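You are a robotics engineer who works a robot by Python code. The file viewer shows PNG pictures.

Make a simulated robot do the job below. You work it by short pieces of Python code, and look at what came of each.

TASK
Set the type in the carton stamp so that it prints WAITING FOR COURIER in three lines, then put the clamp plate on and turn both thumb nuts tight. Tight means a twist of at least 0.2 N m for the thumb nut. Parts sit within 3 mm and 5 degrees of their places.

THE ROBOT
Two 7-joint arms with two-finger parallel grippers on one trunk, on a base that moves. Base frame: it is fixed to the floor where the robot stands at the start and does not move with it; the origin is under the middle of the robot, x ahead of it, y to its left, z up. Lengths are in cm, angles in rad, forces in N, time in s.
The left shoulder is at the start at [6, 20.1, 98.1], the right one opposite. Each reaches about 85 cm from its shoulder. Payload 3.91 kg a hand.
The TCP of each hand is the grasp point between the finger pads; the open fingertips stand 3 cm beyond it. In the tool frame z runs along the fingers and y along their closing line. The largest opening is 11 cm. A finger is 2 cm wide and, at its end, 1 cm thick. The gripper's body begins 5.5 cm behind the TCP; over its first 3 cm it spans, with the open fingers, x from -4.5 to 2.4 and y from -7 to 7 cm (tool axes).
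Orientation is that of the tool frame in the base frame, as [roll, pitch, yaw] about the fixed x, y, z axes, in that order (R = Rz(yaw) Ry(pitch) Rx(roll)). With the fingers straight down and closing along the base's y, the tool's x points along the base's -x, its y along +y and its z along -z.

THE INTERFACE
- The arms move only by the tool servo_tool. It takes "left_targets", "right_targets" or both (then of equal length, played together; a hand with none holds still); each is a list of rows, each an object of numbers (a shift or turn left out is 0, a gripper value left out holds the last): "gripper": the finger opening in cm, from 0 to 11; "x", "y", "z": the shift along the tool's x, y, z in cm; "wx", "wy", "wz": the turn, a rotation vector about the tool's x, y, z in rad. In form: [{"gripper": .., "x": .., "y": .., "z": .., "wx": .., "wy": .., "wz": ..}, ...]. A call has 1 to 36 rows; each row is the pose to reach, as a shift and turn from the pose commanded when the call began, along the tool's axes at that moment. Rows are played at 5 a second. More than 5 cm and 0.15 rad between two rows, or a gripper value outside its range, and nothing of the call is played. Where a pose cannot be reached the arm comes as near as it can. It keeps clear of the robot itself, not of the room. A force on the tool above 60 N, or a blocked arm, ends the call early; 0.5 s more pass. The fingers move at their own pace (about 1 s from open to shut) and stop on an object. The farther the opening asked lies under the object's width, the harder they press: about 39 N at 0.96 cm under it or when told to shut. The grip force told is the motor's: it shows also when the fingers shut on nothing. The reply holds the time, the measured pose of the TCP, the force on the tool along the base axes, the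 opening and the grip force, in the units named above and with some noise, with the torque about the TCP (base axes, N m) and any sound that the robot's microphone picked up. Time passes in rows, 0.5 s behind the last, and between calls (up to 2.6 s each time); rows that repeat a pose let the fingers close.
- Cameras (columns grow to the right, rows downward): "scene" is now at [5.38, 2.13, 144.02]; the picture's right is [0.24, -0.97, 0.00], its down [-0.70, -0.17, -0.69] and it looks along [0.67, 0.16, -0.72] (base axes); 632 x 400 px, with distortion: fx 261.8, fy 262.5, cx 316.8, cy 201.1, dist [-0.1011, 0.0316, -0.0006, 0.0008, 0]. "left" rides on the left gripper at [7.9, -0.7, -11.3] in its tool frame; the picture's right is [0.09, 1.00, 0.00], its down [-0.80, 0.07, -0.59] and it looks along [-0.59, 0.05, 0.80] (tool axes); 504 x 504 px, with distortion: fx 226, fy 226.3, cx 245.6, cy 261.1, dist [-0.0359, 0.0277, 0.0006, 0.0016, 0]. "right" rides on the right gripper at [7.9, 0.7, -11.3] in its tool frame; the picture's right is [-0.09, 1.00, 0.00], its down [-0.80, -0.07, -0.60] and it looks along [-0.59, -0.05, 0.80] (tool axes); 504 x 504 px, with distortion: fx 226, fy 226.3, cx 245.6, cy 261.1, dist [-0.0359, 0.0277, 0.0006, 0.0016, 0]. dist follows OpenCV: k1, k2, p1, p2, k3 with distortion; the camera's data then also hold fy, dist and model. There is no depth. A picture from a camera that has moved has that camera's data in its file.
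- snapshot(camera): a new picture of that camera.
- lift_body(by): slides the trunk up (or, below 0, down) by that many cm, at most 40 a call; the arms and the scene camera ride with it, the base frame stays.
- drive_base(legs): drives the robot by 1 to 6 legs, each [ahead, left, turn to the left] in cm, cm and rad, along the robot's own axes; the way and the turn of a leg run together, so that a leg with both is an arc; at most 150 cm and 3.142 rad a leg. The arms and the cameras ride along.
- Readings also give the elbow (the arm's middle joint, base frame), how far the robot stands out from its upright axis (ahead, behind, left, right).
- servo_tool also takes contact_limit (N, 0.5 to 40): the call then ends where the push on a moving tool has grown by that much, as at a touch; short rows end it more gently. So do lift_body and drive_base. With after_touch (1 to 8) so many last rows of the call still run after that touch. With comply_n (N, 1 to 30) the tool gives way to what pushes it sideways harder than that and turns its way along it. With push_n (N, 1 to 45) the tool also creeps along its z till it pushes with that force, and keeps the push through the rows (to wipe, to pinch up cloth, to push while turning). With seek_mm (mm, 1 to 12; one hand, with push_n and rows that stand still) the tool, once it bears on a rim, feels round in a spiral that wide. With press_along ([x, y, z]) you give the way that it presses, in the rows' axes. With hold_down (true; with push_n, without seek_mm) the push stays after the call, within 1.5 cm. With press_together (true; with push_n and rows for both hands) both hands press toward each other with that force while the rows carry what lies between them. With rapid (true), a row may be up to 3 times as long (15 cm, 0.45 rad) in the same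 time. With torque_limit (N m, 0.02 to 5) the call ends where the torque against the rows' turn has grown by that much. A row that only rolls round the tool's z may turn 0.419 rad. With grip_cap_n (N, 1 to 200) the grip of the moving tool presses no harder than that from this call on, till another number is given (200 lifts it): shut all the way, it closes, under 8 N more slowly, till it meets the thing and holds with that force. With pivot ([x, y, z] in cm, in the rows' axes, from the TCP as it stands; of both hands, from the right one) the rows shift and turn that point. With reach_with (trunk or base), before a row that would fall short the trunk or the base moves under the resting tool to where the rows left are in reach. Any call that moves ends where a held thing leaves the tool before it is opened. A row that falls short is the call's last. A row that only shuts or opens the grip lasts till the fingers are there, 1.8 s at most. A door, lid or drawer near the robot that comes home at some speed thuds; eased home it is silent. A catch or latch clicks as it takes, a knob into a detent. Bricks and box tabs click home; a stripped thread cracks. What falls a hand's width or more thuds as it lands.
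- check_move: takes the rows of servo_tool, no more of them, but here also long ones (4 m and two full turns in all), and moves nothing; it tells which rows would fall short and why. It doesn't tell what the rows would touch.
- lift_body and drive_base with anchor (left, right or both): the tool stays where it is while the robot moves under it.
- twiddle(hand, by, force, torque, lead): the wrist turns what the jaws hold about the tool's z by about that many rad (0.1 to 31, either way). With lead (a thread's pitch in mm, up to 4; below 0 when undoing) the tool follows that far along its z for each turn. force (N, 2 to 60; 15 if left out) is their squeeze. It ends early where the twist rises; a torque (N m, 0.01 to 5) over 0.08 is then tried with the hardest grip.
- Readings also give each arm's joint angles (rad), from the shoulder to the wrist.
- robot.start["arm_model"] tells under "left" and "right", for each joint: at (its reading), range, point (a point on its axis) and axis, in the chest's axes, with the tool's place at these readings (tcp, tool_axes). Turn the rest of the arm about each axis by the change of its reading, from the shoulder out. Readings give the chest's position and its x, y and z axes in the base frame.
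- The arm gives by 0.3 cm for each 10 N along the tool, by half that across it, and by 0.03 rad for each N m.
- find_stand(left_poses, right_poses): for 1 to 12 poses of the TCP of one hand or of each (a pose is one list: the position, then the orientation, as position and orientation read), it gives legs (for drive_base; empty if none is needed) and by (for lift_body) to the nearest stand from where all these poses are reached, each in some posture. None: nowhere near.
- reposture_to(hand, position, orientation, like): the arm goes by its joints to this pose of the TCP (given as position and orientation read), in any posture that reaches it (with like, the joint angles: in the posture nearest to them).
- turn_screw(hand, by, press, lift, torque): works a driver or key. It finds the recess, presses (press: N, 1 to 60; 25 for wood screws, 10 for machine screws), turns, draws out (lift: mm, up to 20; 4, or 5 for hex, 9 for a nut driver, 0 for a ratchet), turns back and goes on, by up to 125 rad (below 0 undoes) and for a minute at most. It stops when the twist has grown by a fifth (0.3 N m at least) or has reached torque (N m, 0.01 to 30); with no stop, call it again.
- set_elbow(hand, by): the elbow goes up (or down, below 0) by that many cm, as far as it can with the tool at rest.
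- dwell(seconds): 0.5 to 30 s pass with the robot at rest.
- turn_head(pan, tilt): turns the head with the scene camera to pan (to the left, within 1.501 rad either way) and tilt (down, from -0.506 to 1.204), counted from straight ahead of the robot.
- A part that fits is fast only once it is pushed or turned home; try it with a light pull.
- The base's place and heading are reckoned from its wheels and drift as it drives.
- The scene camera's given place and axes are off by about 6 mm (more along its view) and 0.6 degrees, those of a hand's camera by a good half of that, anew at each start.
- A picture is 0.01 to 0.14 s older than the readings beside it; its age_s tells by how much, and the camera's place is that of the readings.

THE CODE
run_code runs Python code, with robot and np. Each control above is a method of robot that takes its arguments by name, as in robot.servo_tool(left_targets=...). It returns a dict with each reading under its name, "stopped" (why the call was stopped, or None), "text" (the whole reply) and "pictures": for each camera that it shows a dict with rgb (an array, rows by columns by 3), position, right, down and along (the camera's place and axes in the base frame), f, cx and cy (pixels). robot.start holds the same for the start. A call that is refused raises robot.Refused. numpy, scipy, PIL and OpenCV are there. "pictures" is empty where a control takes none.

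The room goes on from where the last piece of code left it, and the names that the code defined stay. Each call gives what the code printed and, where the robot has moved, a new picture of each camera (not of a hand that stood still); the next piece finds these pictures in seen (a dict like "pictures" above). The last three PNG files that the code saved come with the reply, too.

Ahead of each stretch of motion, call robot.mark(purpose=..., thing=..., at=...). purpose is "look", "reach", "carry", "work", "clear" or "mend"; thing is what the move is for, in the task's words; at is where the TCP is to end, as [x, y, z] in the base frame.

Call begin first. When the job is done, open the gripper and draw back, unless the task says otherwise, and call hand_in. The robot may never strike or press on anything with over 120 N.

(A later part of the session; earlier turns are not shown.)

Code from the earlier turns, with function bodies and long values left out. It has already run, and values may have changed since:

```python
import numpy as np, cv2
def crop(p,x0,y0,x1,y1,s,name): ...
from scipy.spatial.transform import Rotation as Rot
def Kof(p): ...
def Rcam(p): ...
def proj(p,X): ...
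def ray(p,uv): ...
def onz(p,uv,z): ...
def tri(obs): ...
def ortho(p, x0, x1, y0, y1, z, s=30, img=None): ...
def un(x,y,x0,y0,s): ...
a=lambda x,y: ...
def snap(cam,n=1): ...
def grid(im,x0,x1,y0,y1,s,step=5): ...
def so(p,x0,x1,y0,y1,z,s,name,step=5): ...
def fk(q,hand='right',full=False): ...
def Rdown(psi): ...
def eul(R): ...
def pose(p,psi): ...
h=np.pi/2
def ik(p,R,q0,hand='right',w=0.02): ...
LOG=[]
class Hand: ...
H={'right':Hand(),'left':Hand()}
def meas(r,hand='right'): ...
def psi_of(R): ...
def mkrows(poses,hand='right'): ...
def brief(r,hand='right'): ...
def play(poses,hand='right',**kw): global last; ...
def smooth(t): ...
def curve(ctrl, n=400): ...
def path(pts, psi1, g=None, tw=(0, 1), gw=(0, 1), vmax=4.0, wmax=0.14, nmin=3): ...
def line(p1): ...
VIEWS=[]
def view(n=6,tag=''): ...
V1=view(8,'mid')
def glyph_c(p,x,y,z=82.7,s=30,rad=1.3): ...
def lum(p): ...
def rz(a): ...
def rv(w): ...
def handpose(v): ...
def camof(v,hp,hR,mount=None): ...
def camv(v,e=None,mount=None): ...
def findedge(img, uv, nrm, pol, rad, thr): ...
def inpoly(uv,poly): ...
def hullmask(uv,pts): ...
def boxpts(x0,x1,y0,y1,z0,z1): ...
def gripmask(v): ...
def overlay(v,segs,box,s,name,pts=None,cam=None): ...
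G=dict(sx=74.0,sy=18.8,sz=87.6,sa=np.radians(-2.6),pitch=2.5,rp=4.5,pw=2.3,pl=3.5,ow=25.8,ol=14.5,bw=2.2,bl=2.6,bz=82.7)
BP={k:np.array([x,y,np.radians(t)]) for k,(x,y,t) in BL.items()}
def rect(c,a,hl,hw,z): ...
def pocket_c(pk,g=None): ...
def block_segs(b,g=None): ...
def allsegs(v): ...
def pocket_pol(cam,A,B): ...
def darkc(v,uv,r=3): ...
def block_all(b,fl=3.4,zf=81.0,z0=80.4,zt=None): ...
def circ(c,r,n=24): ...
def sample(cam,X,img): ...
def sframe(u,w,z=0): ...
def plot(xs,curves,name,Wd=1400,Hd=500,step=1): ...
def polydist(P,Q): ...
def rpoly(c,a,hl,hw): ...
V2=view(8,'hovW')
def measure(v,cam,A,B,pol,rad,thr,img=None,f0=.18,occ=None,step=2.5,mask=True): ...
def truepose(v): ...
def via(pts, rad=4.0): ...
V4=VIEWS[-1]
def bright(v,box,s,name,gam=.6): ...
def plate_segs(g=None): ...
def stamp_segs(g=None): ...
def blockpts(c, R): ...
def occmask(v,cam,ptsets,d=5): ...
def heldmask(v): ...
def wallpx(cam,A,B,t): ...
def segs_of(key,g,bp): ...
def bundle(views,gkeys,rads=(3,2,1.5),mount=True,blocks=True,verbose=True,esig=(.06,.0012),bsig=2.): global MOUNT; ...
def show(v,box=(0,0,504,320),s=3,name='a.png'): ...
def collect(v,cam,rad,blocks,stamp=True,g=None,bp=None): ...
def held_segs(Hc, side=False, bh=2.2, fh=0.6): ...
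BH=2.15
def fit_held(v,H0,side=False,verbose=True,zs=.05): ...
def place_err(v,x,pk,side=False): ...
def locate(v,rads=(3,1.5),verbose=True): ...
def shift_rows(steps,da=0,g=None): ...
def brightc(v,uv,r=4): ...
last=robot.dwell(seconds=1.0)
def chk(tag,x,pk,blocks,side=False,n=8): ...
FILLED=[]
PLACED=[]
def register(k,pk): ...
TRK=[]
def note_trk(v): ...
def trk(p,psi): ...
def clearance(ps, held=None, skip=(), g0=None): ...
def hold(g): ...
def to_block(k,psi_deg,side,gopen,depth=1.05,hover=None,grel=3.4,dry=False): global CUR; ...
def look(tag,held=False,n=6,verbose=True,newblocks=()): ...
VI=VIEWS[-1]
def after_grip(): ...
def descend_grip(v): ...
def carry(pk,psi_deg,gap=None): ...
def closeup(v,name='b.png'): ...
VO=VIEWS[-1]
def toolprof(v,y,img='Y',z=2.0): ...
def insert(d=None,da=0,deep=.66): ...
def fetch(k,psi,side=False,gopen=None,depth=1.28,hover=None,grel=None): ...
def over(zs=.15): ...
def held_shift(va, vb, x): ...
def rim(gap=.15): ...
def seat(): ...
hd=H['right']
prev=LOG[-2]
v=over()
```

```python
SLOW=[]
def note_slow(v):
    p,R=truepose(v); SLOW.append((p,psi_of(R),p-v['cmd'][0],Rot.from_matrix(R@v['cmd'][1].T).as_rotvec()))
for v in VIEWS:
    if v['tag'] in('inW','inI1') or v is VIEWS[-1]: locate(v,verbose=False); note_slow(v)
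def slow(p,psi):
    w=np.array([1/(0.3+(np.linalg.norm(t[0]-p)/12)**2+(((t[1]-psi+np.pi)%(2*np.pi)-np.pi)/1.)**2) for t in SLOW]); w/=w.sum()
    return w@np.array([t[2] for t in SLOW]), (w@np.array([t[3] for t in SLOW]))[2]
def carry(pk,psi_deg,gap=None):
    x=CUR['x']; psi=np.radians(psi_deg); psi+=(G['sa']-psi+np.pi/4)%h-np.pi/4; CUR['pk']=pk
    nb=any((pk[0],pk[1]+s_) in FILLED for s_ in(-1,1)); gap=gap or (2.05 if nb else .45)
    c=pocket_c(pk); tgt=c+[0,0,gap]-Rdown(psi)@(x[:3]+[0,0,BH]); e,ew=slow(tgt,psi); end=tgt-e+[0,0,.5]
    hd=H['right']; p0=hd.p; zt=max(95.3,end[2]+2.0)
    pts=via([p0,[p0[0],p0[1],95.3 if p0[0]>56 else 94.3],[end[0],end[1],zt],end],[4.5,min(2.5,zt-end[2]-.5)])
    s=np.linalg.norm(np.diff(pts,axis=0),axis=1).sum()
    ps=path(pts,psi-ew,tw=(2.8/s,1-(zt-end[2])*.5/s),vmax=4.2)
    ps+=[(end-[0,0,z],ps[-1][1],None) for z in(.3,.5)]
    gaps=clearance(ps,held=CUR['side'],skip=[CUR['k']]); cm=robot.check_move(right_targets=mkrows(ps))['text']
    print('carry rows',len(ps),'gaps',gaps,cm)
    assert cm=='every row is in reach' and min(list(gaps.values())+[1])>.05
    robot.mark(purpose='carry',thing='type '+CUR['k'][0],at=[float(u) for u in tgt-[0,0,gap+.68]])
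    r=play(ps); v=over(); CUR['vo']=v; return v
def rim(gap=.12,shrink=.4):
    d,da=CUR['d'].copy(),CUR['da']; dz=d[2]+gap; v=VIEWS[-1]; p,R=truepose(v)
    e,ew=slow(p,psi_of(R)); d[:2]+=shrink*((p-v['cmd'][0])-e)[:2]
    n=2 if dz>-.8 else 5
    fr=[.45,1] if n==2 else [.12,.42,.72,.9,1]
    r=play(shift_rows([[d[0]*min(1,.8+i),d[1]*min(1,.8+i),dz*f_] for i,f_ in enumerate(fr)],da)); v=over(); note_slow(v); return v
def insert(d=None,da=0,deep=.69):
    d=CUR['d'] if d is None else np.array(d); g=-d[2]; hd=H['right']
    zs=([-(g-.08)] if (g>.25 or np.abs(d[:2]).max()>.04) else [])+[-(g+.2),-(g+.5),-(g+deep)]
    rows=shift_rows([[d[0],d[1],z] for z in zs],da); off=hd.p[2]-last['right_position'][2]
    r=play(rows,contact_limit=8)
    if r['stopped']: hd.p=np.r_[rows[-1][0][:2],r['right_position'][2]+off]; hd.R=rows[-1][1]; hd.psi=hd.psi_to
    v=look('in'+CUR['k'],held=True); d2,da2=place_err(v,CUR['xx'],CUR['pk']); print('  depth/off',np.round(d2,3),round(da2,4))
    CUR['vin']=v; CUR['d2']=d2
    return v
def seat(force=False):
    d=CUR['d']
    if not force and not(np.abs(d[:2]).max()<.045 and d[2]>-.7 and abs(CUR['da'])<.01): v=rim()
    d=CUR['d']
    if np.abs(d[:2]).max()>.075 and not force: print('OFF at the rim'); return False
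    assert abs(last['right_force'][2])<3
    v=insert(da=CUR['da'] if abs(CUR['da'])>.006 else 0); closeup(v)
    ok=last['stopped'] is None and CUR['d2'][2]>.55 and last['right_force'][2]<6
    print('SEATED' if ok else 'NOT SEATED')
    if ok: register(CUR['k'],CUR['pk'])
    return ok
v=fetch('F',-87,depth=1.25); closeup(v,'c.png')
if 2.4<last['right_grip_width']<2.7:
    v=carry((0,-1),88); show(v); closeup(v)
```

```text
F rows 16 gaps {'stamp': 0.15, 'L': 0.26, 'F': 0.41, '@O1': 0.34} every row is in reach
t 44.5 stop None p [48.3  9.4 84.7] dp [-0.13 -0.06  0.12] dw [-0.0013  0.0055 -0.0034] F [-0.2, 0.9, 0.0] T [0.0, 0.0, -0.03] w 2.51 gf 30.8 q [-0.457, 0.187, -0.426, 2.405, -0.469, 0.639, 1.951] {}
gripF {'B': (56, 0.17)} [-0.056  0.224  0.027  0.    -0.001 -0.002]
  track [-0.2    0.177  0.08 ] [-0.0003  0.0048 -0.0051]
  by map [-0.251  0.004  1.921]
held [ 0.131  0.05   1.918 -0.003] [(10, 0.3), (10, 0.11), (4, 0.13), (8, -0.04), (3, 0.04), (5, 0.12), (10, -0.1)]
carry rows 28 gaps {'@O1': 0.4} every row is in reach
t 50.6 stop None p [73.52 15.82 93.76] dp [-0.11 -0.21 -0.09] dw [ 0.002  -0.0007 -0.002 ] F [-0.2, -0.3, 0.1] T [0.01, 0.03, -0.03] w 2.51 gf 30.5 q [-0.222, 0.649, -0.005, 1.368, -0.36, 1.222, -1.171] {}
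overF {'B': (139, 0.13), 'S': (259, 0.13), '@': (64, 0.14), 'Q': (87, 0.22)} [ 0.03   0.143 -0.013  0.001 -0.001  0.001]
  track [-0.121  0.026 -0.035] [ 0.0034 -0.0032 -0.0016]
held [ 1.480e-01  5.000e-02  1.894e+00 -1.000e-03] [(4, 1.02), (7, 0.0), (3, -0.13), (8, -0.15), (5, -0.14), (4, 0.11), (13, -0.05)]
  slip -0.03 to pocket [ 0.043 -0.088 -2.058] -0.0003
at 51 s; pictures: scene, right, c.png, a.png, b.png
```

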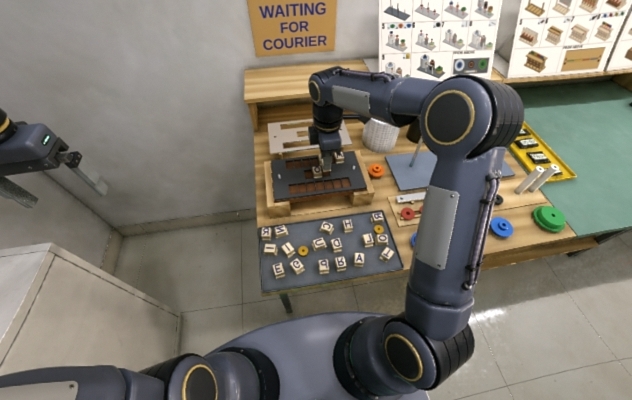

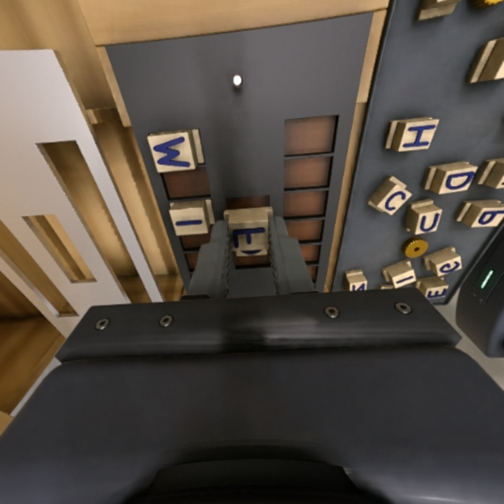

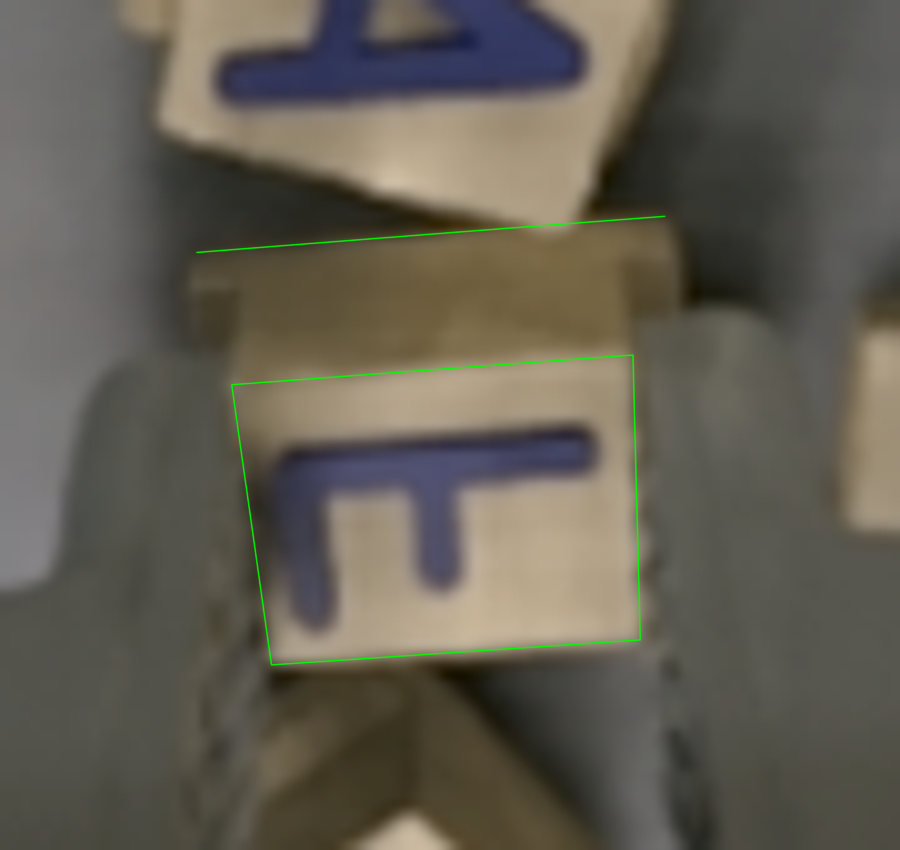

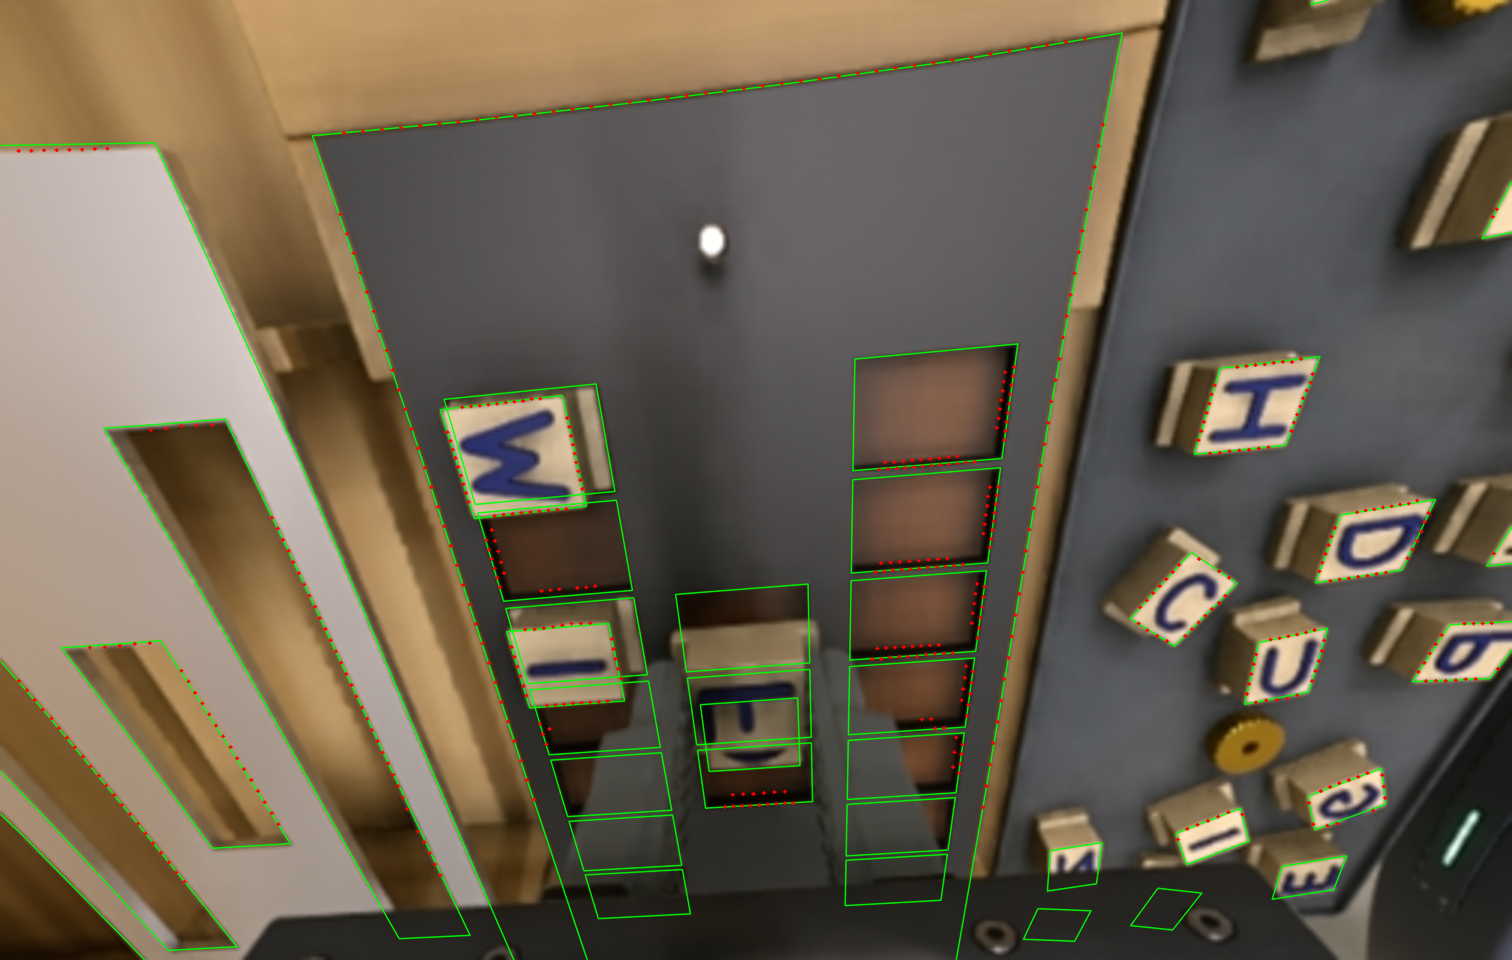

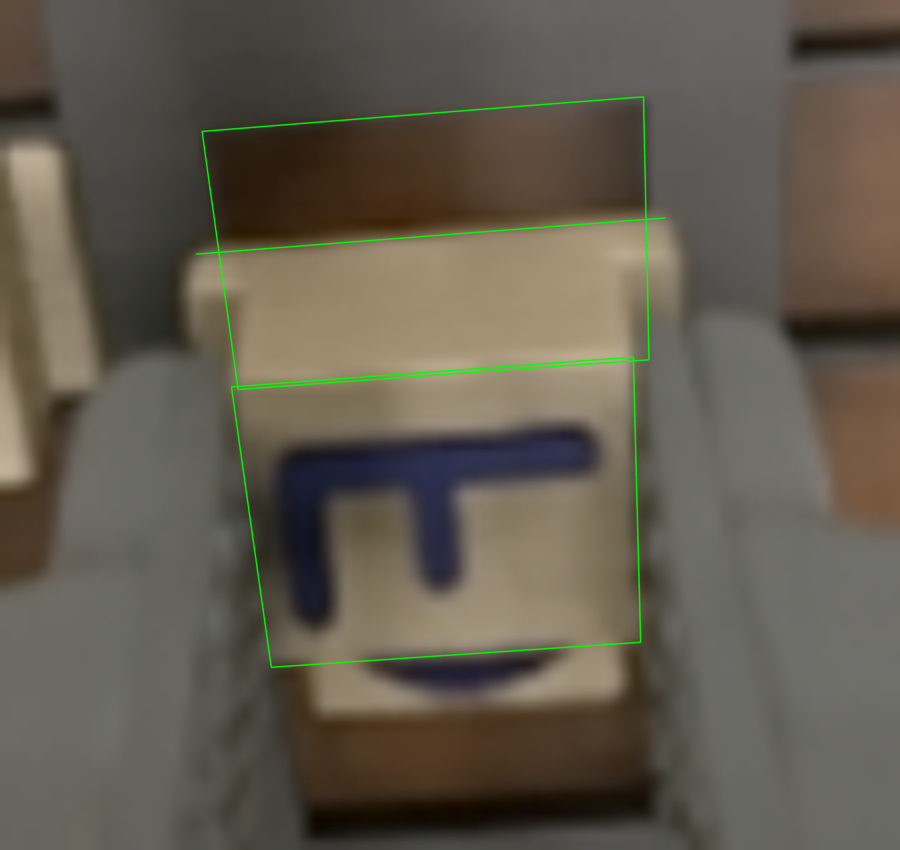

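```python
vg=CUR['vg']; show(vg,name='a.png'); vg['e']=np.zeros(6); vg['e'][1]=-.1; locate(vg,rads=(5,3,1.5)); show(vg,name='b.png')
p,R=truepose(vg); print(R.T@(np.r_[BP['F'][:2],G['bz']]-p))
```

```text
code14:55: RuntimeWarning: invalid value encountered in cast
  cv2.polylines(im,[np.round(q*16).astype(np.int32)],False,(0,255,0),1,cv2.LINE_AA,4)
gripF {'B': (254, 0.14)} [-0.241 -0.235 -0.081 -0.001  0.     0.001]
[0.199313   0.21192126 1.81275074]
at 51 s; pictures: a.png, b.png
```

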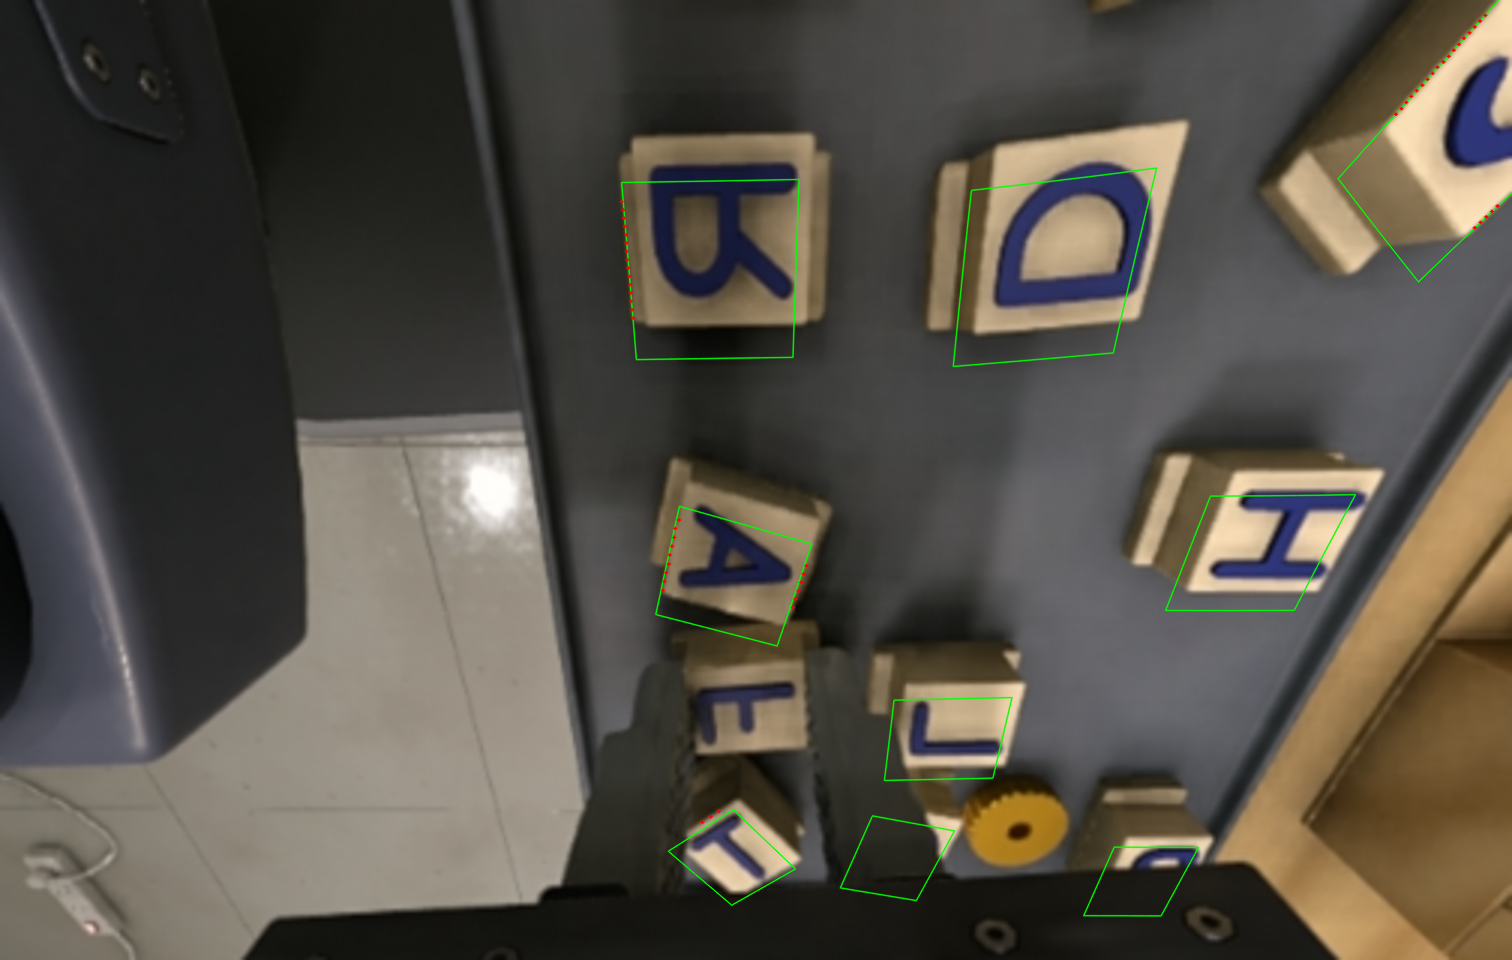

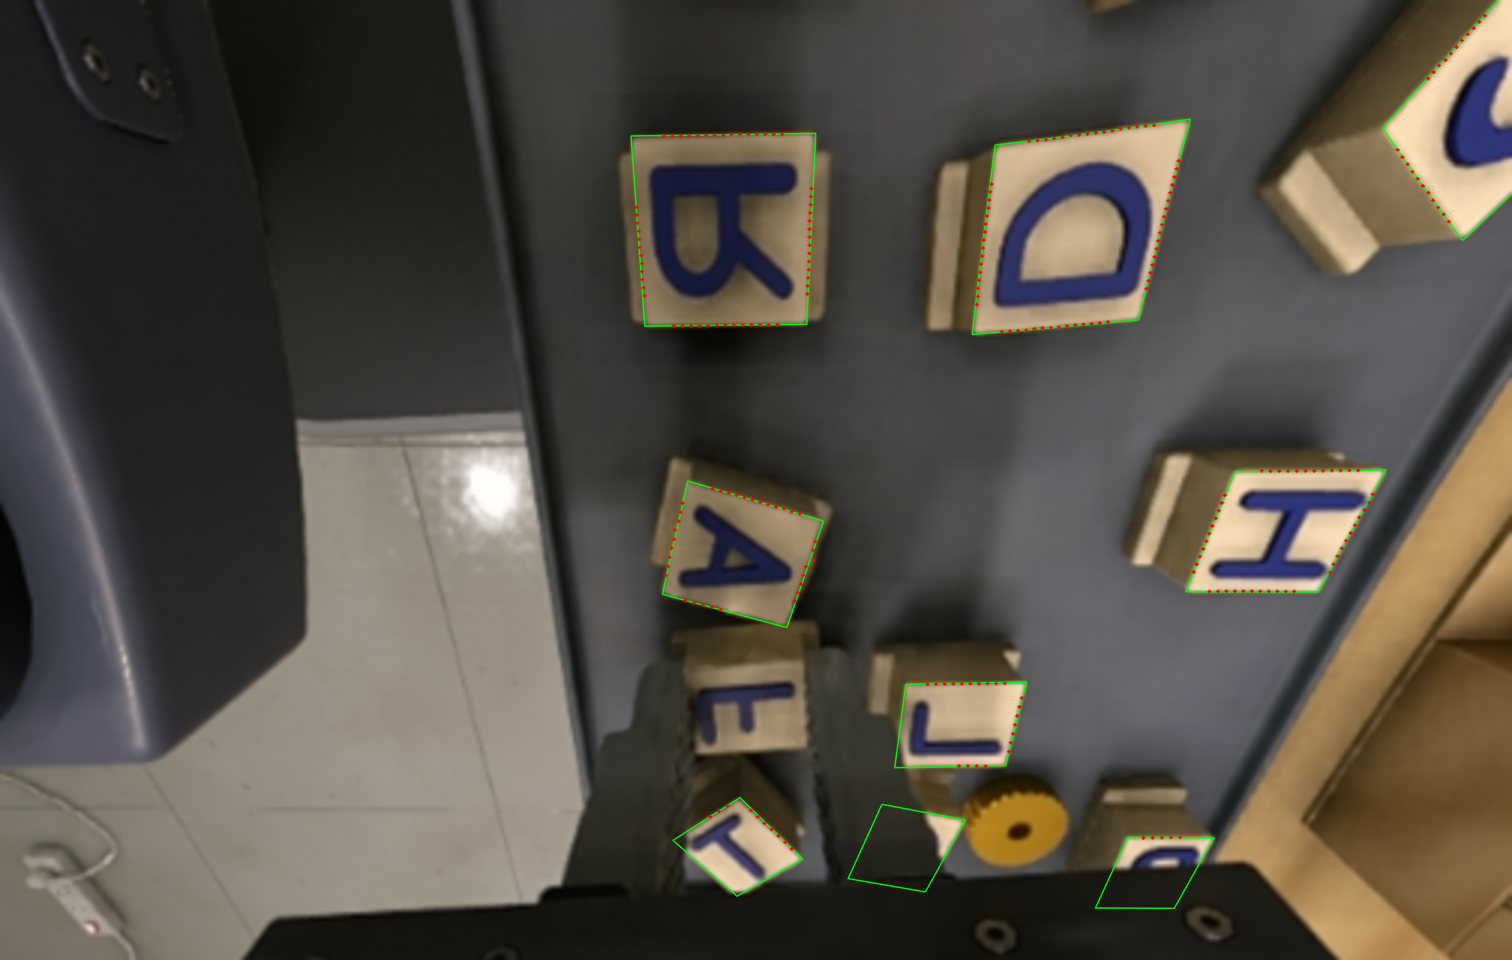

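```python
np.seterr(all='ignore')
byt=lambda t:[v for v in VIEWS if v['tag']==t]
KEY=[V1,V2,V4,VI,VO,byt('gripO1')[0],byt('overO1')[0],vg,CUR['vo']]
GK=[k for k in G if k not in('pitch','swo')]
MCON=[(np.array([1.1,0,1.7]),0,float(proj(camof(V4,np.zeros(3),np.eye(3)),[1.1,.058,1.7])[0][0]),.25)]
OB=bundle(KEY,GK,rads=(1.5,),esig=(.08,.0015))
def locate(v,rads=(5,3,1.5),verbose=True):
    best=None
    for e0 in ([0,0],[.2,.2],[-.2,-.2],[.2,-.2],[-.2,.2]):
        v['e']=np.r_[e0,0,0,0,0.]; bundle([v],[],rads=rads,mount=False,blocks=False,verbose=False,esig=(.12,.0015))
        sc=(np.abs(v['res'])<.4).sum()
        if best is None or sc>best[0]: best=(sc,v['e'].copy())
        if sc>200 and sc>.8*len(v['res']): break
    v['e']=best[1]; return bundle([v],[],rads=(1.5,),mount=False,blocks=False,verbose=verbose,esig=(.12,.0015))
def relearn():
    TRK.clear(); SLOW.clear()
    for v in VIEWS:
        if v['tag'][:4]=='grip' or v['tag'][:3]=='hov' and v['tag'][3]!='P': locate(v,verbose=False); note_trk(v)
        if v['tag'][:2]=='in' and v is not byt('inO1')[0]: locate(v,verbose=False); note_slow(v)
    for t in TRK+SLOW: print(np.round(t[0],1),round(np.degrees(t[1])),np.round(t[2],2),np.round(t[3],4))
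relearn()
Y0=float(np.mean([fit_held(v,[0,0,z],s_,verbose=False)[1] for v,z,s_ in((V4,1.7,False),(vg,1.8,False),(byt('gripO1')[0],1.67,True))])); print('Y0',Y0)
p,R=truepose(vg); H0=R.T@(np.r_[BP['F'][:2],G['bz']]-p); print(H0); CUR['x']=fit_held(vg,[H0[0],Y0,H0[2]],False,zs=.02)
v=over()
for k,pk in zip(PLACED,FILLED): print(k,np.round(BP[k]-np.r_[pocket_c(pk)[:2],G['sa']],3))
```

```text
{'sx': 73.705, 'sy': 18.383, 'sz': 87.708, 'sa': -0.041, 'pitch': 2.5, 'rp': 4.636, 'pw': 2.307, 'pl': 3.515, 'ow': 25.978, 'ol': 14.683, 'bw': 2.219, 'bl': 2.614, 'bz': 82.728, 't': 0.635, 'px': 90.911, 'py': 17.609, 'pz': 88.263, 'pa': -0.044, 'qw': 25.68, 'ql': 14.529, 's7': 17.324, 's3': 7.33, 'sl': 2.74, 'swo': 0.0, 'up': 1.496}
mount [-0.0993 -0.2771 -0.0056  0.0015 -0.0037 -0.0053]
mid {'B': (398, 0.12), 'S': (155, 0.08), 'Q': (1, 0.85)} [-0.063  0.075  0.082 -0.001  0.    -0.001]
hovW {'B': (331, 0.08), 'S': (142, 0.05), 'Q': (1, 0.11)} [ 0.039  0.07  -0.001 -0.001  0.001 -0.   ]
hovP_W {'B': (120, 0.1), 'S': (173, 0.11), 'Q': (36, 0.14)} [ 0.089 -0.21  -0.027  0.001  0.    -0.001]
hovI1 {'B': (238, 0.09), 'S': (42, 0.11)} [-0.042  0.024 -0.028 -0.     0.001  0.   ]
overI1 {'S': (611, 0.08), '@': (25, 0.09), 'Q': (13, 0.1)} [ 0.063  0.063  0.045 -0.    -0.    -0.   ]
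gripO1 {'B': (312, 0.09), 'S': (8, 0.18)} [-0.097 -0.086  0.026 -0.001  0.001  0.001]
overO1 {'S': (426, 0.07), '@': (12, 0.14)} [ 0.058  0.025 -0.01  -0.001 -0.     0.001]
gripF {'B': (254, 0.09)} [-0.112 -0.052 -0.076 -0.     0.     0.   ]
overF {'B': (139, 0.13), 'S': (257, 0.09), '@': (64, 0.09), 'Q': (84, 0.11)} [ 0.06   0.089 -0.011  0.001 -0.001  0.   ]
[58.6 25.8 88.5] 63 [-0.23  0.09  0.03] [-0.0041 -0.0028 -0.0003]
[58.8 25.6 84.4] 62 [-0.26  0.06 -0.22] [-0.0057 -0.0001  0.0037]
[57.2  8.9 86.9] 88 [-0.29 -0.1  -0.13] [ 0.0015  0.0042 -0.0008]
[57.5  9.  84.7] 88 [-0.18 -0.08 -0.1 ] [ 0.0002  0.0014 -0.0017]
[53.1 12.8 84.4] 67 [-0.25 -0.1  -0.19] [ 0.0014 -0.0011 -0.0012]
[48.2  9.4 84.6] -87 [-0.26 -0.1  -0.02] [-0.0005  0.0055 -0.0024]
[78.  10.5 91. ] 88 [-0.04 -0.07 -0.01] [ 0.0031 -0.     -0.0035]
[78.1 15.7 91.5] -2 [-0.06 -0.07  0.04] [-0.0036 -0.0019  0.0015]
[73.5 18.4 90.8] -2 [-0.08 -0.03 -0.03] [-0.0031  0.0012 -0.0001]
Y0 -0.01290524924376421
[0.1174741  0.1365237  1.82385295]
held [ 0.097 -0.015  1.829 -0.002] [(10, 0.25), (10, -0.03), (4, -0.02), (8, -0.14), (3, -0.17), (5, 0.04), (10, -0.22)]
overF {'B': (139, 0.13), 'S': (251, 0.09), '@': (63, 0.09), 'Q': (86, 0.1)} [ 0.06   0.088 -0.011  0.001 -0.001  0.   ]
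  track [-0.091 -0.028 -0.033] [ 0.0034 -0.0029 -0.0021]
held [ 0.105 -0.014  1.811 -0.   ] [(3, 1.02), (7, -0.2), (3, -0.24), (8, -0.27), (5, -0.19), (4, 0.02), (13, -0.1)]
  slip -0.03 to pocket [ 0.044 -0.029 -2.156] -0.002
@W [-0.015 -0.022  0.01 ]
@I1 [ 0.    -0.042  0.013]
@O1 [-0.1   -0.035  0.002]
at 51 s; pictures: none, as the robot has not moved
```

```python
def recentre():
    for k,pk in zip(PLACED,FILLED):
        c=np.r_[pocket_c(pk)[:2],G['sa']]
        if np.abs(BP[k]-c)[:2].max()>.07: print('recentre',k,np.round(BP[k]-c,2)); BP[k]=c
recentre(); ok=seat()
```

```text
recentre @O1 [-0.1  -0.03  0.  ]
t 51.8 stop None p [73.42 15.97 91.89] dp [-0.23 -0.04  0.08] dw [ 0.002  -0.0007 -0.    ] F [-1.2, -0.8, -0.4] T [0.01, -0.02, 0.02] w 2.51 gf 31.2 q [-0.211, 0.672, -0.009, 1.395, -0.367, 1.171, -1.164] {}
overF {'B': (128, 0.1), 'S': (250, 0.09), '@': (73, 0.14), 'Q': (70, 0.27)} [ 0.142  0.018  0.014  0.001 -0.002 -0.001]
  track [-0.087 -0.027  0.045] [ 0.0026 -0.003  -0.0009]
held [ 0.113 -0.01   1.81   0.004] [(9, 0.52), (10, -0.02), (3, -0.24), (8, -0.34), (4, -0.21), (4, 0.07), (13, -0.25)]
  slip -0.03 to pocket [ 0.013 -0.012 -0.198] -0.0011
t 52.7 stop None p [73.53 15.96 90.96] dp [-0.14 -0.04  0.04] dw [ 0.0019 -0.0027 -0.    ] F [0.1, 0.4, 1.2] T [0.01, -0.05, -0.01] w 2.51 gf 30.9 q [-0.208, 0.681, -0.01, 1.408, -0.37, 1.145, -1.161] {}
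inF {'B': (120, 0.12), 'S': (241, 0.1), '@': (77, 0.14), 'Q': (67, 0.15)} [ 0.089  0.045 -0.002  0.001  0.    -0.001]
  track [-0.109  0.011  0.053] [ 0.003  -0.0042 -0.0011]
  depth/off [ 0.017 -0.04   0.682] -0.0009
SEATED
at 53 s; pictures: scene, right, b.png
```

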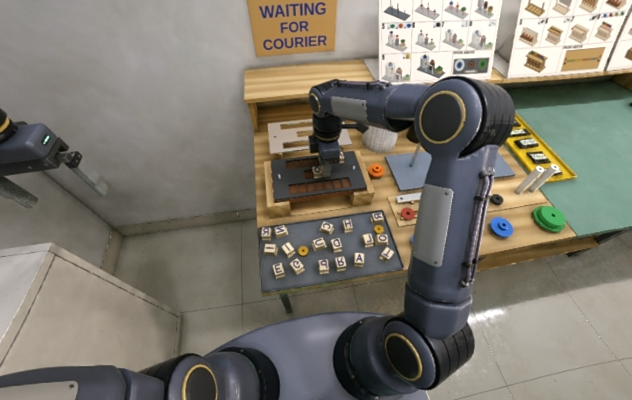

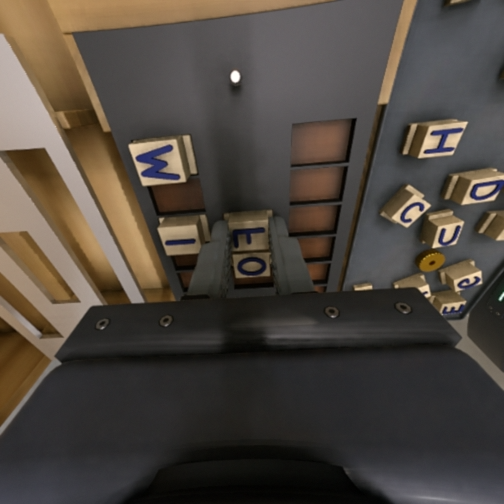

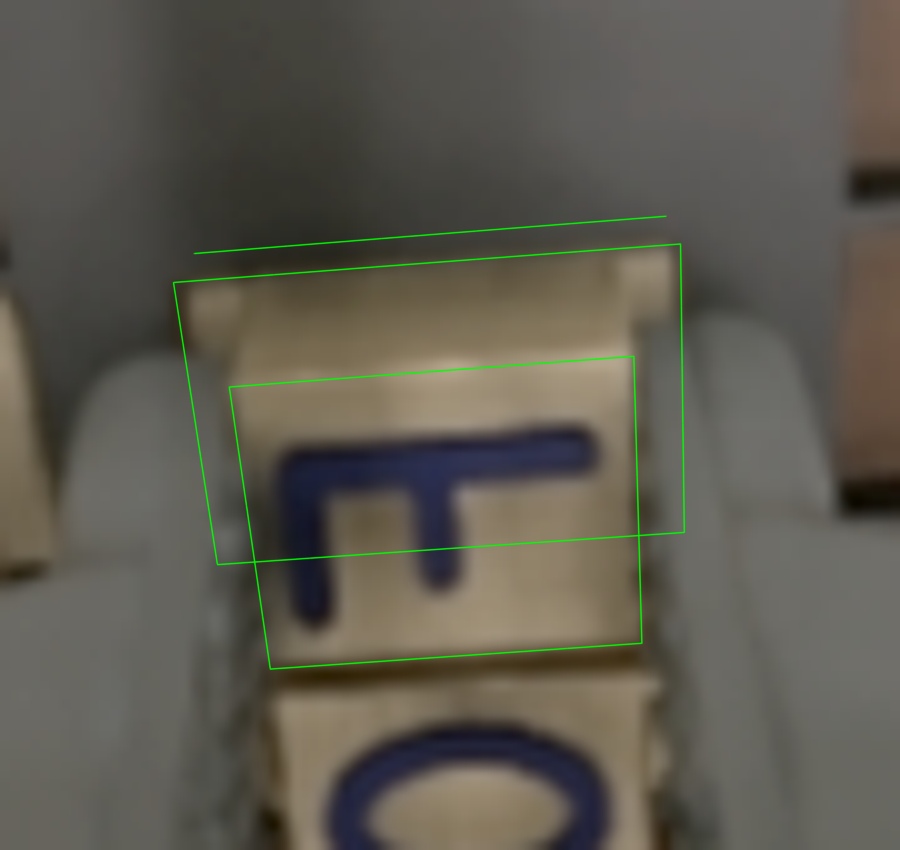

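```python
def do(k,ppsi,pk,qpsi,go=True,**kw):
    v=fetch(k,ppsi,**kw); closeup(v,'c.png'); w=last['right_grip_width']
    assert (2.0<w<2.3) if CUR['side'] else (2.4<w<2.7), w
    assert abs(CUR['x'][0]-CUR['H0'][0])<.16, 'grip fit'
    v=carry(pk,qpsi); show(v); closeup(v)
    if go and np.abs(CUR['d'][:2]).max()<.3 and (np.abs(v['res'])<.4).mean()>.75 and abs(CUR['xx'][2]-CUR['x'][2])<.08: return seat()
ok=do('T',37,(1,0),-92,go=False,gopen=3.35,depth=1.28)
```

```text
T rows 13 gaps {'stamp': 0.21, 'O2': 0.56, 'T': 0.36, '@I1': 0.54, '@O1': 0.4, '@F': 0.21} every row is in reach
t 56.8 stop None p [47.7   5.11 84.6 ] dp [-0.32 -0.23  0.03] dw [-0.0019 -0.0002 -0.0004] F [0.8, -0.6, 0.0] T [-0.01, -0.01, 0.03] w 2.51 gf 31.0 q [-0.127, 0.112, -0.257, 2.407, -0.545, 0.654, -0.333] {}
gripT {'B': (6, 0.06)} [-0.065 -0.038 -0.045 -0.     0.    -0.   ]
  track [-0.4   -0.224 -0.103] [-0.0032  0.0005 -0.0016]
  by map [-0.222  0.03   1.743]
held [-0.264 -0.013  1.755 -0.003] [(8, 0.6), (10, -0.12), (6, -0.59), (5, -0.05), (5, 0.01), (5, -0.12), (13, -0.38)]
carry rows 22 gaps {'O2': 0.58} every row is in reach
t 61.7 stop None p [78.37 18.48 93.57] dp [-0.06 -0.02 -0.08] dw [-0.0021 -0.0025 -0.0044] F [0.5, 0.0, -0.1] T [-0.02, 0.0, -0.02] w 2.5 gf 31.0 q [-0.394, 0.829, -0.293, 1.114, -0.136, 1.286, 1.845] {}
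overT {'B': (97, 0.18), 'S': (247, 0.1), '@': (40, 0.26), 'Q': (86, 0.18)} [ 0.156  0.073  0.042  0.001 -0.     0.001]
  track [-0.001 -0.001 -0.002] [-0.0013 -0.0025 -0.0018]
held [-0.31  -0.008  1.809 -0.002] [(4, 1.04), None, (8, -0.02), (4, -0.01), (5, -0.08), (5, -0.15), (12, -0.07)]
  slip 0.05 to pocket [-0.075 -0.041 -1.99 ] 0.002
at 62 s; pictures: scene, right, c.png, a.png, b.png
```

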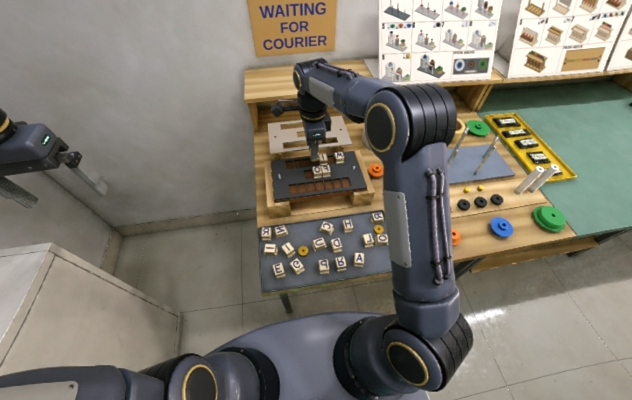

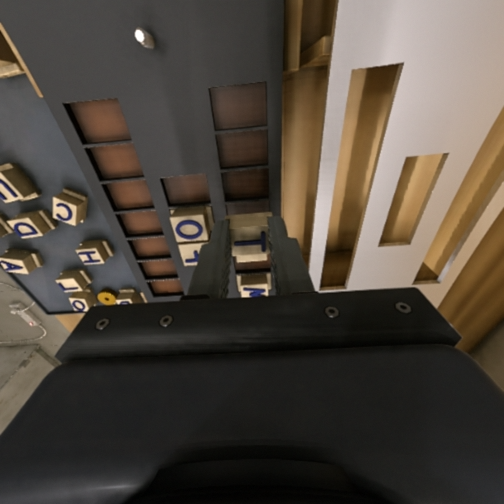

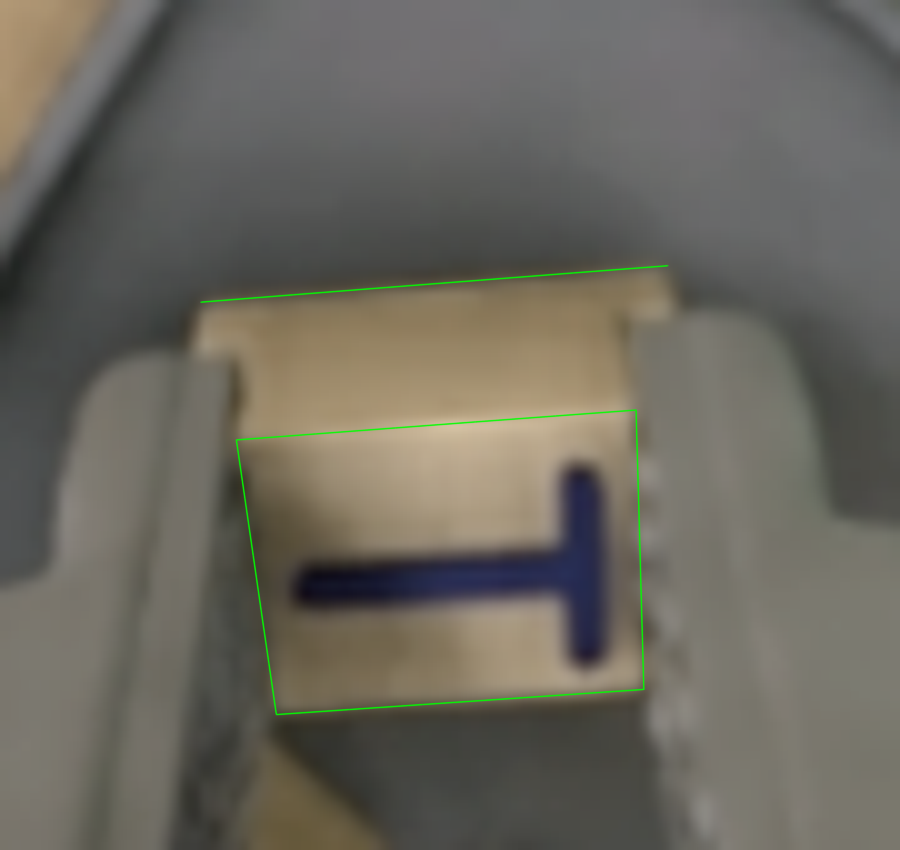

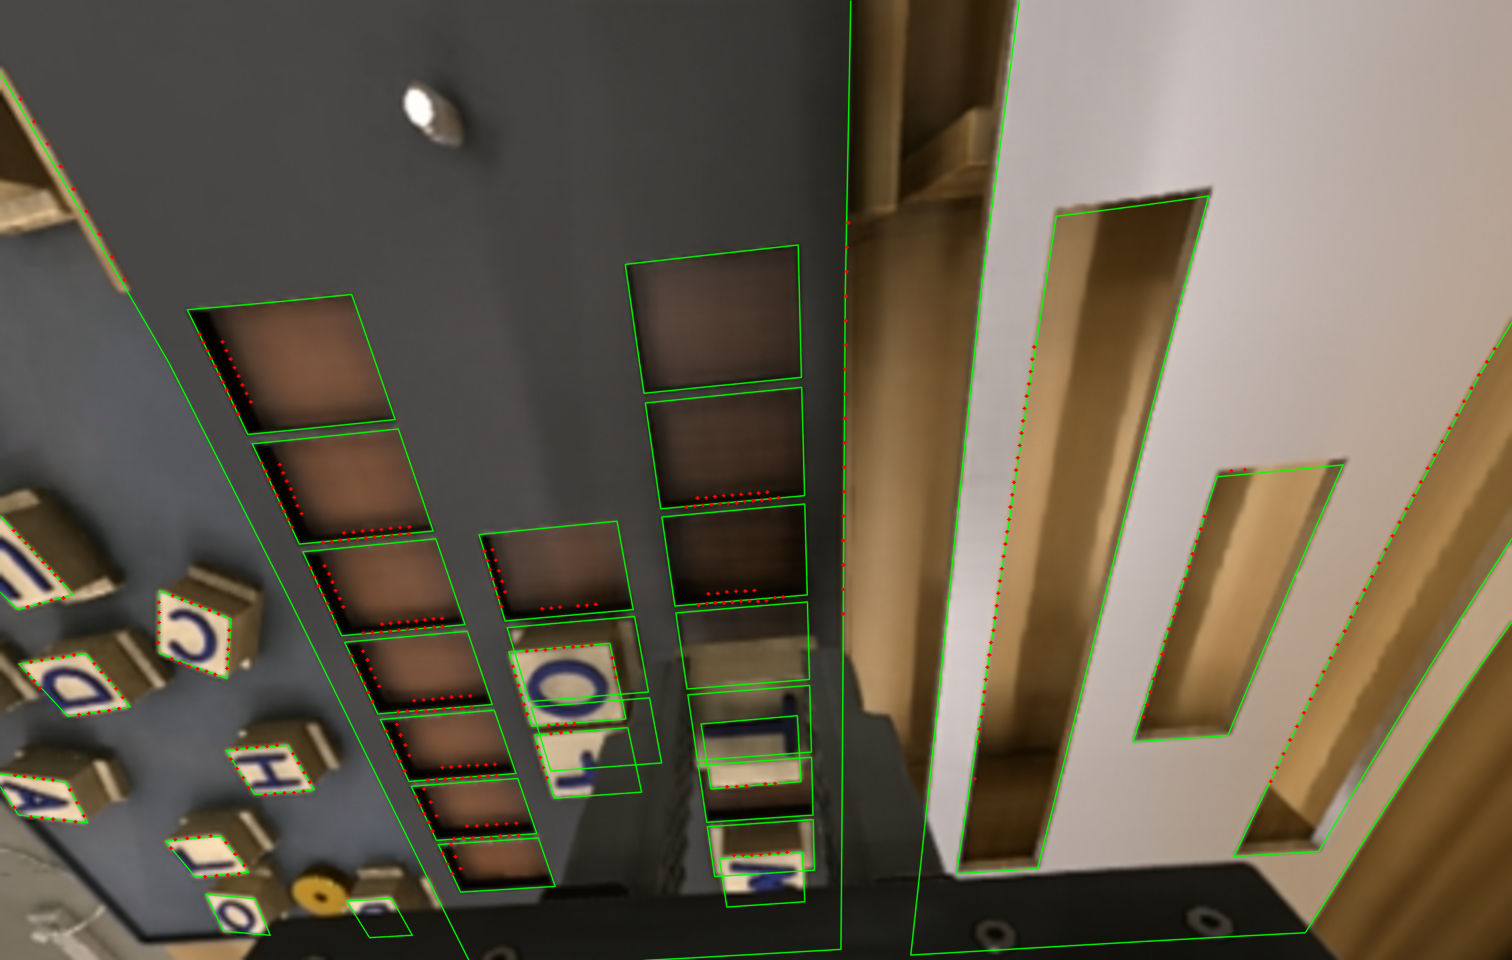

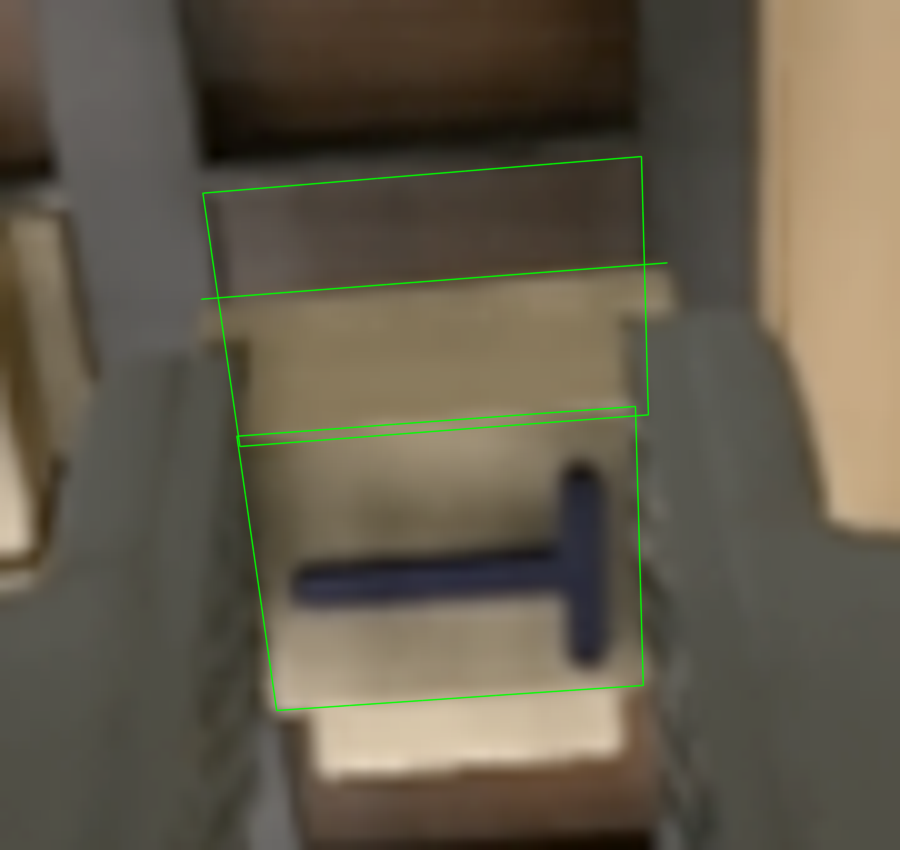

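```python
_hs=held_shift
def held_shift(va,vb,x):
    s_=_hs(va,vb,x); return s_ if abs(s_)>.085 else 0.
KEY=[V1,V2,V4,VI,VO,byt('gripO1')[0],byt('overO1')[0],vg,byt('overF')[1],byt('inF')[0],CUR['vo']]
OB=bundle(KEY,GK,rads=(2,1.5),esig=(.08,.0015)); recentre(); relearn()
Y0=float(np.mean([fit_held(v,[0,0,z],s_,verbose=False)[1] for v,z,s_ in((V4,1.7,False),(vg,1.8,False),(byt('gripO1')[0],1.67,True))])); print('Y0',Y0)
xa=fit_held(CUR['vg'],[-.27,Y0,1.79],False,zs=.01); xb=fit_held(CUR['vo'],[-.27,Y0,1.79],False,zs=.01); CUR['x']=(xa+xb)/2
v=over(); ok=seat()
```

```text
{'sx': 73.682, 'sy': 18.364, 'sz': 87.674, 'sa': -0.042, 'pitch': 2.5, 'rp': 4.639, 'pw': 2.31, 'pl': 3.512, 'ow': 25.983, 'ol': 14.696, 'bw': 2.221, 'bl': 2.616, 'bz': 82.69, 't': 0.635, 'px': 90.909, 'py': 17.646, 'pz': 88.228, 'pa': -0.043, 'qw': 25.799, 'ql': 14.532, 's7': 17.379, 's3': 7.442, 'sl': 2.789, 'swo': 0.0, 'up': 1.473}
mount [-0.0785 -0.2715  0.0196  0.0014 -0.0036 -0.005 ]
mid {'B': (397, 0.12), 'S': (155, 0.07), 'Q': (1, 0.82)} [-0.076  0.069  0.086 -0.001  0.    -0.001]
hovW {'B': (331, 0.08), 'S': (144, 0.05), 'Q': (1, 0.01)} [ 0.018  0.075 -0.003 -0.001  0.001 -0.   ]
hovP_W {'B': (120, 0.1), 'S': (173, 0.11), 'Q': (36, 0.15)} [ 0.071 -0.208 -0.029  0.001  0.    -0.001]
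hovI1 {'B': (237, 0.09), 'S': (43, 0.12)} [-0.075  0.025 -0.031 -0.     0.001  0.001]
overI1 {'S': (611, 0.08), '@': (25, 0.12), 'Q': (15, 0.11)} [ 0.059  0.039  0.039 -0.    -0.    -0.   ]
gripO1 {'B': (311, 0.09), 'S': (8, 0.18)} [-0.125 -0.085  0.023 -0.001  0.001  0.001]
overO1 {'S': (427, 0.07), '@': (11, 0.24)} [ 0.049  0.002 -0.016 -0.001 -0.001  0.001]
gripF {'B': (255, 0.1)} [-0.157 -0.082 -0.081 -0.     0.     0.   ]
overF {'B': (139, 0.12), 'S': (251, 0.11), '@': (64, 0.08), 'Q': (85, 0.12)} [ 0.043  0.09  -0.015  0.001 -0.001 -0.   ]
inF {'B': (120, 0.11), 'S': (241, 0.08), '@': (77, 0.06), 'Q': (67, 0.13)} [ 0.071  0.046 -0.008  0.001  0.001 -0.001]
overT {'B': (97, 0.15), 'S': (246, 0.1), '@': (35, 0.09), 'Q': (91, 0.13)} [ 0.121  0.029  0.035  0.    -0.     0.001]
[58.6 25.8 88.5] 63 [-0.25  0.09  0.03] [-0.0041 -0.0029 -0.0004]
[58.8 25.6 84.4] 62 [-0.28  0.06 -0.23] [-0.0057 -0.0002  0.0037]
[57.2  8.9 86.9] 88 [-0.32 -0.1  -0.14] [ 0.0013  0.0043 -0.0007]
[57.4  9.  84.7] 88 [-0.21 -0.08 -0.1 ] [ 0.0002  0.0014 -0.0015]
[53.1 12.8 84.4] 67 [-0.27 -0.1  -0.2 ] [ 0.0014 -0.0011 -0.0012]
[48.1  9.3 84.5] -87 [-0.3  -0.13 -0.03] [-0.0006  0.0056 -0.0024]
[47.6  5.1 84.5] 37 [-0.43 -0.23 -0.11] [-0.0032  0.0005 -0.0016]
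[78.  10.5 91. ] 88 [-0.06 -0.07 -0.02] [ 0.003  -0.0001 -0.0029]
[78.1 15.7 91.5] -2 [-0.07 -0.09  0.03] [-0.0038 -0.0019  0.0015]
[73.5 18.4 90.8] -2 [-0.08 -0.05 -0.03] [-0.0031  0.0012 -0.0001]
[73.5 16.  91. ] 88 [-0.13  0.01  0.05] [ 0.0028 -0.0038 -0.0012]
Y0 -0.008085042708772883
held [-0.25  -0.009  1.793 -0.003] [(8, 0.61), (10, -0.11), (6, -0.57), (5, -0.04), (5, 0.03), (5, -0.1), (13, -0.35)]
held [-2.690e-01 -1.000e-03  1.791e+00 -3.000e-03] [(4, 1.09), None, (8, -0.05), (4, -0.08), (5, -0.12), (5, -0.22), (12, -0.07)]
overT {'B': (97, 0.15), 'S': (245, 0.1), '@': (35, 0.08), 'Q': (93, 0.14)} [ 0.122  0.029  0.034  0.    -0.     0.001]
  track [-0.035 -0.044 -0.01 ] [-0.0015 -0.0024 -0.002 ]
held [-0.272  0.005  1.797 -0.002] [(4, 1.11), None, (8, -0.01), (3, 0.14), (5, -0.19), (5, -0.23), (12, -0.05)]
  slip 0.0 to pocket [-0.069 -0.022 -2.029] 0.0018
t 63.0 stop None p [78.23 18.44 91.76] dp [-0.15 -0.05  0.01] dw [-0.0021 -0.0015 -0.0062] F [-0.3, -0.6, -0.1] T [0.0, 0.0, -0.01] w 2.5 gf 31.4 q [-0.386, 0.846, -0.295, 1.143, -0.134, 1.237, 1.843] {}
overT {'B': (68, 0.21), 'S': (329, 0.11), '@': (34, 0.08), 'Q': (84, 0.14)} [ 0.152  0.021  0.021 -0.    -0.001  0.001]
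  track [-0.007 -0.043 -0.033] [-0.0021 -0.0016 -0.0039]
held [-2.780e-01 -2.000e-03  1.795e+00 -1.000e-03] [(4, 1.07), None, (5, 0.27), (4, -0.1), (5, -0.15), (5, -0.08), (13, -0.05)]
  slip 0.0 to pocket [-0.042 -0.005 -0.097] 0.0019
t 64.1 stop None p [78.28 18.46 90.96] dp [-0.05 -0.02  0.  ] dw [-0.0021 -0.0025 -0.0062] F [-0.7, 0.3, -0.6] T [-0.01, 0.02, 0.02] w 2.5 gf 31.0 q [-0.382, 0.852, -0.295, 1.157, -0.134, 1.216, 1.843] {}
inT {'B': (63, 0.16), 'S': (326, 0.12), '@': (34, 0.05), 'Q': (84, 0.15)} [ 0.063 -0.032  0.013 -0.    -0.001  0.   ]
  track [ 0.002 -0.101  0.045] [-0.0022 -0.0024 -0.0039]
  depth/off [-0.012  0.058  0.612] 0.0018
SEATED
at 64 s; pictures: scene, right, b.png
```

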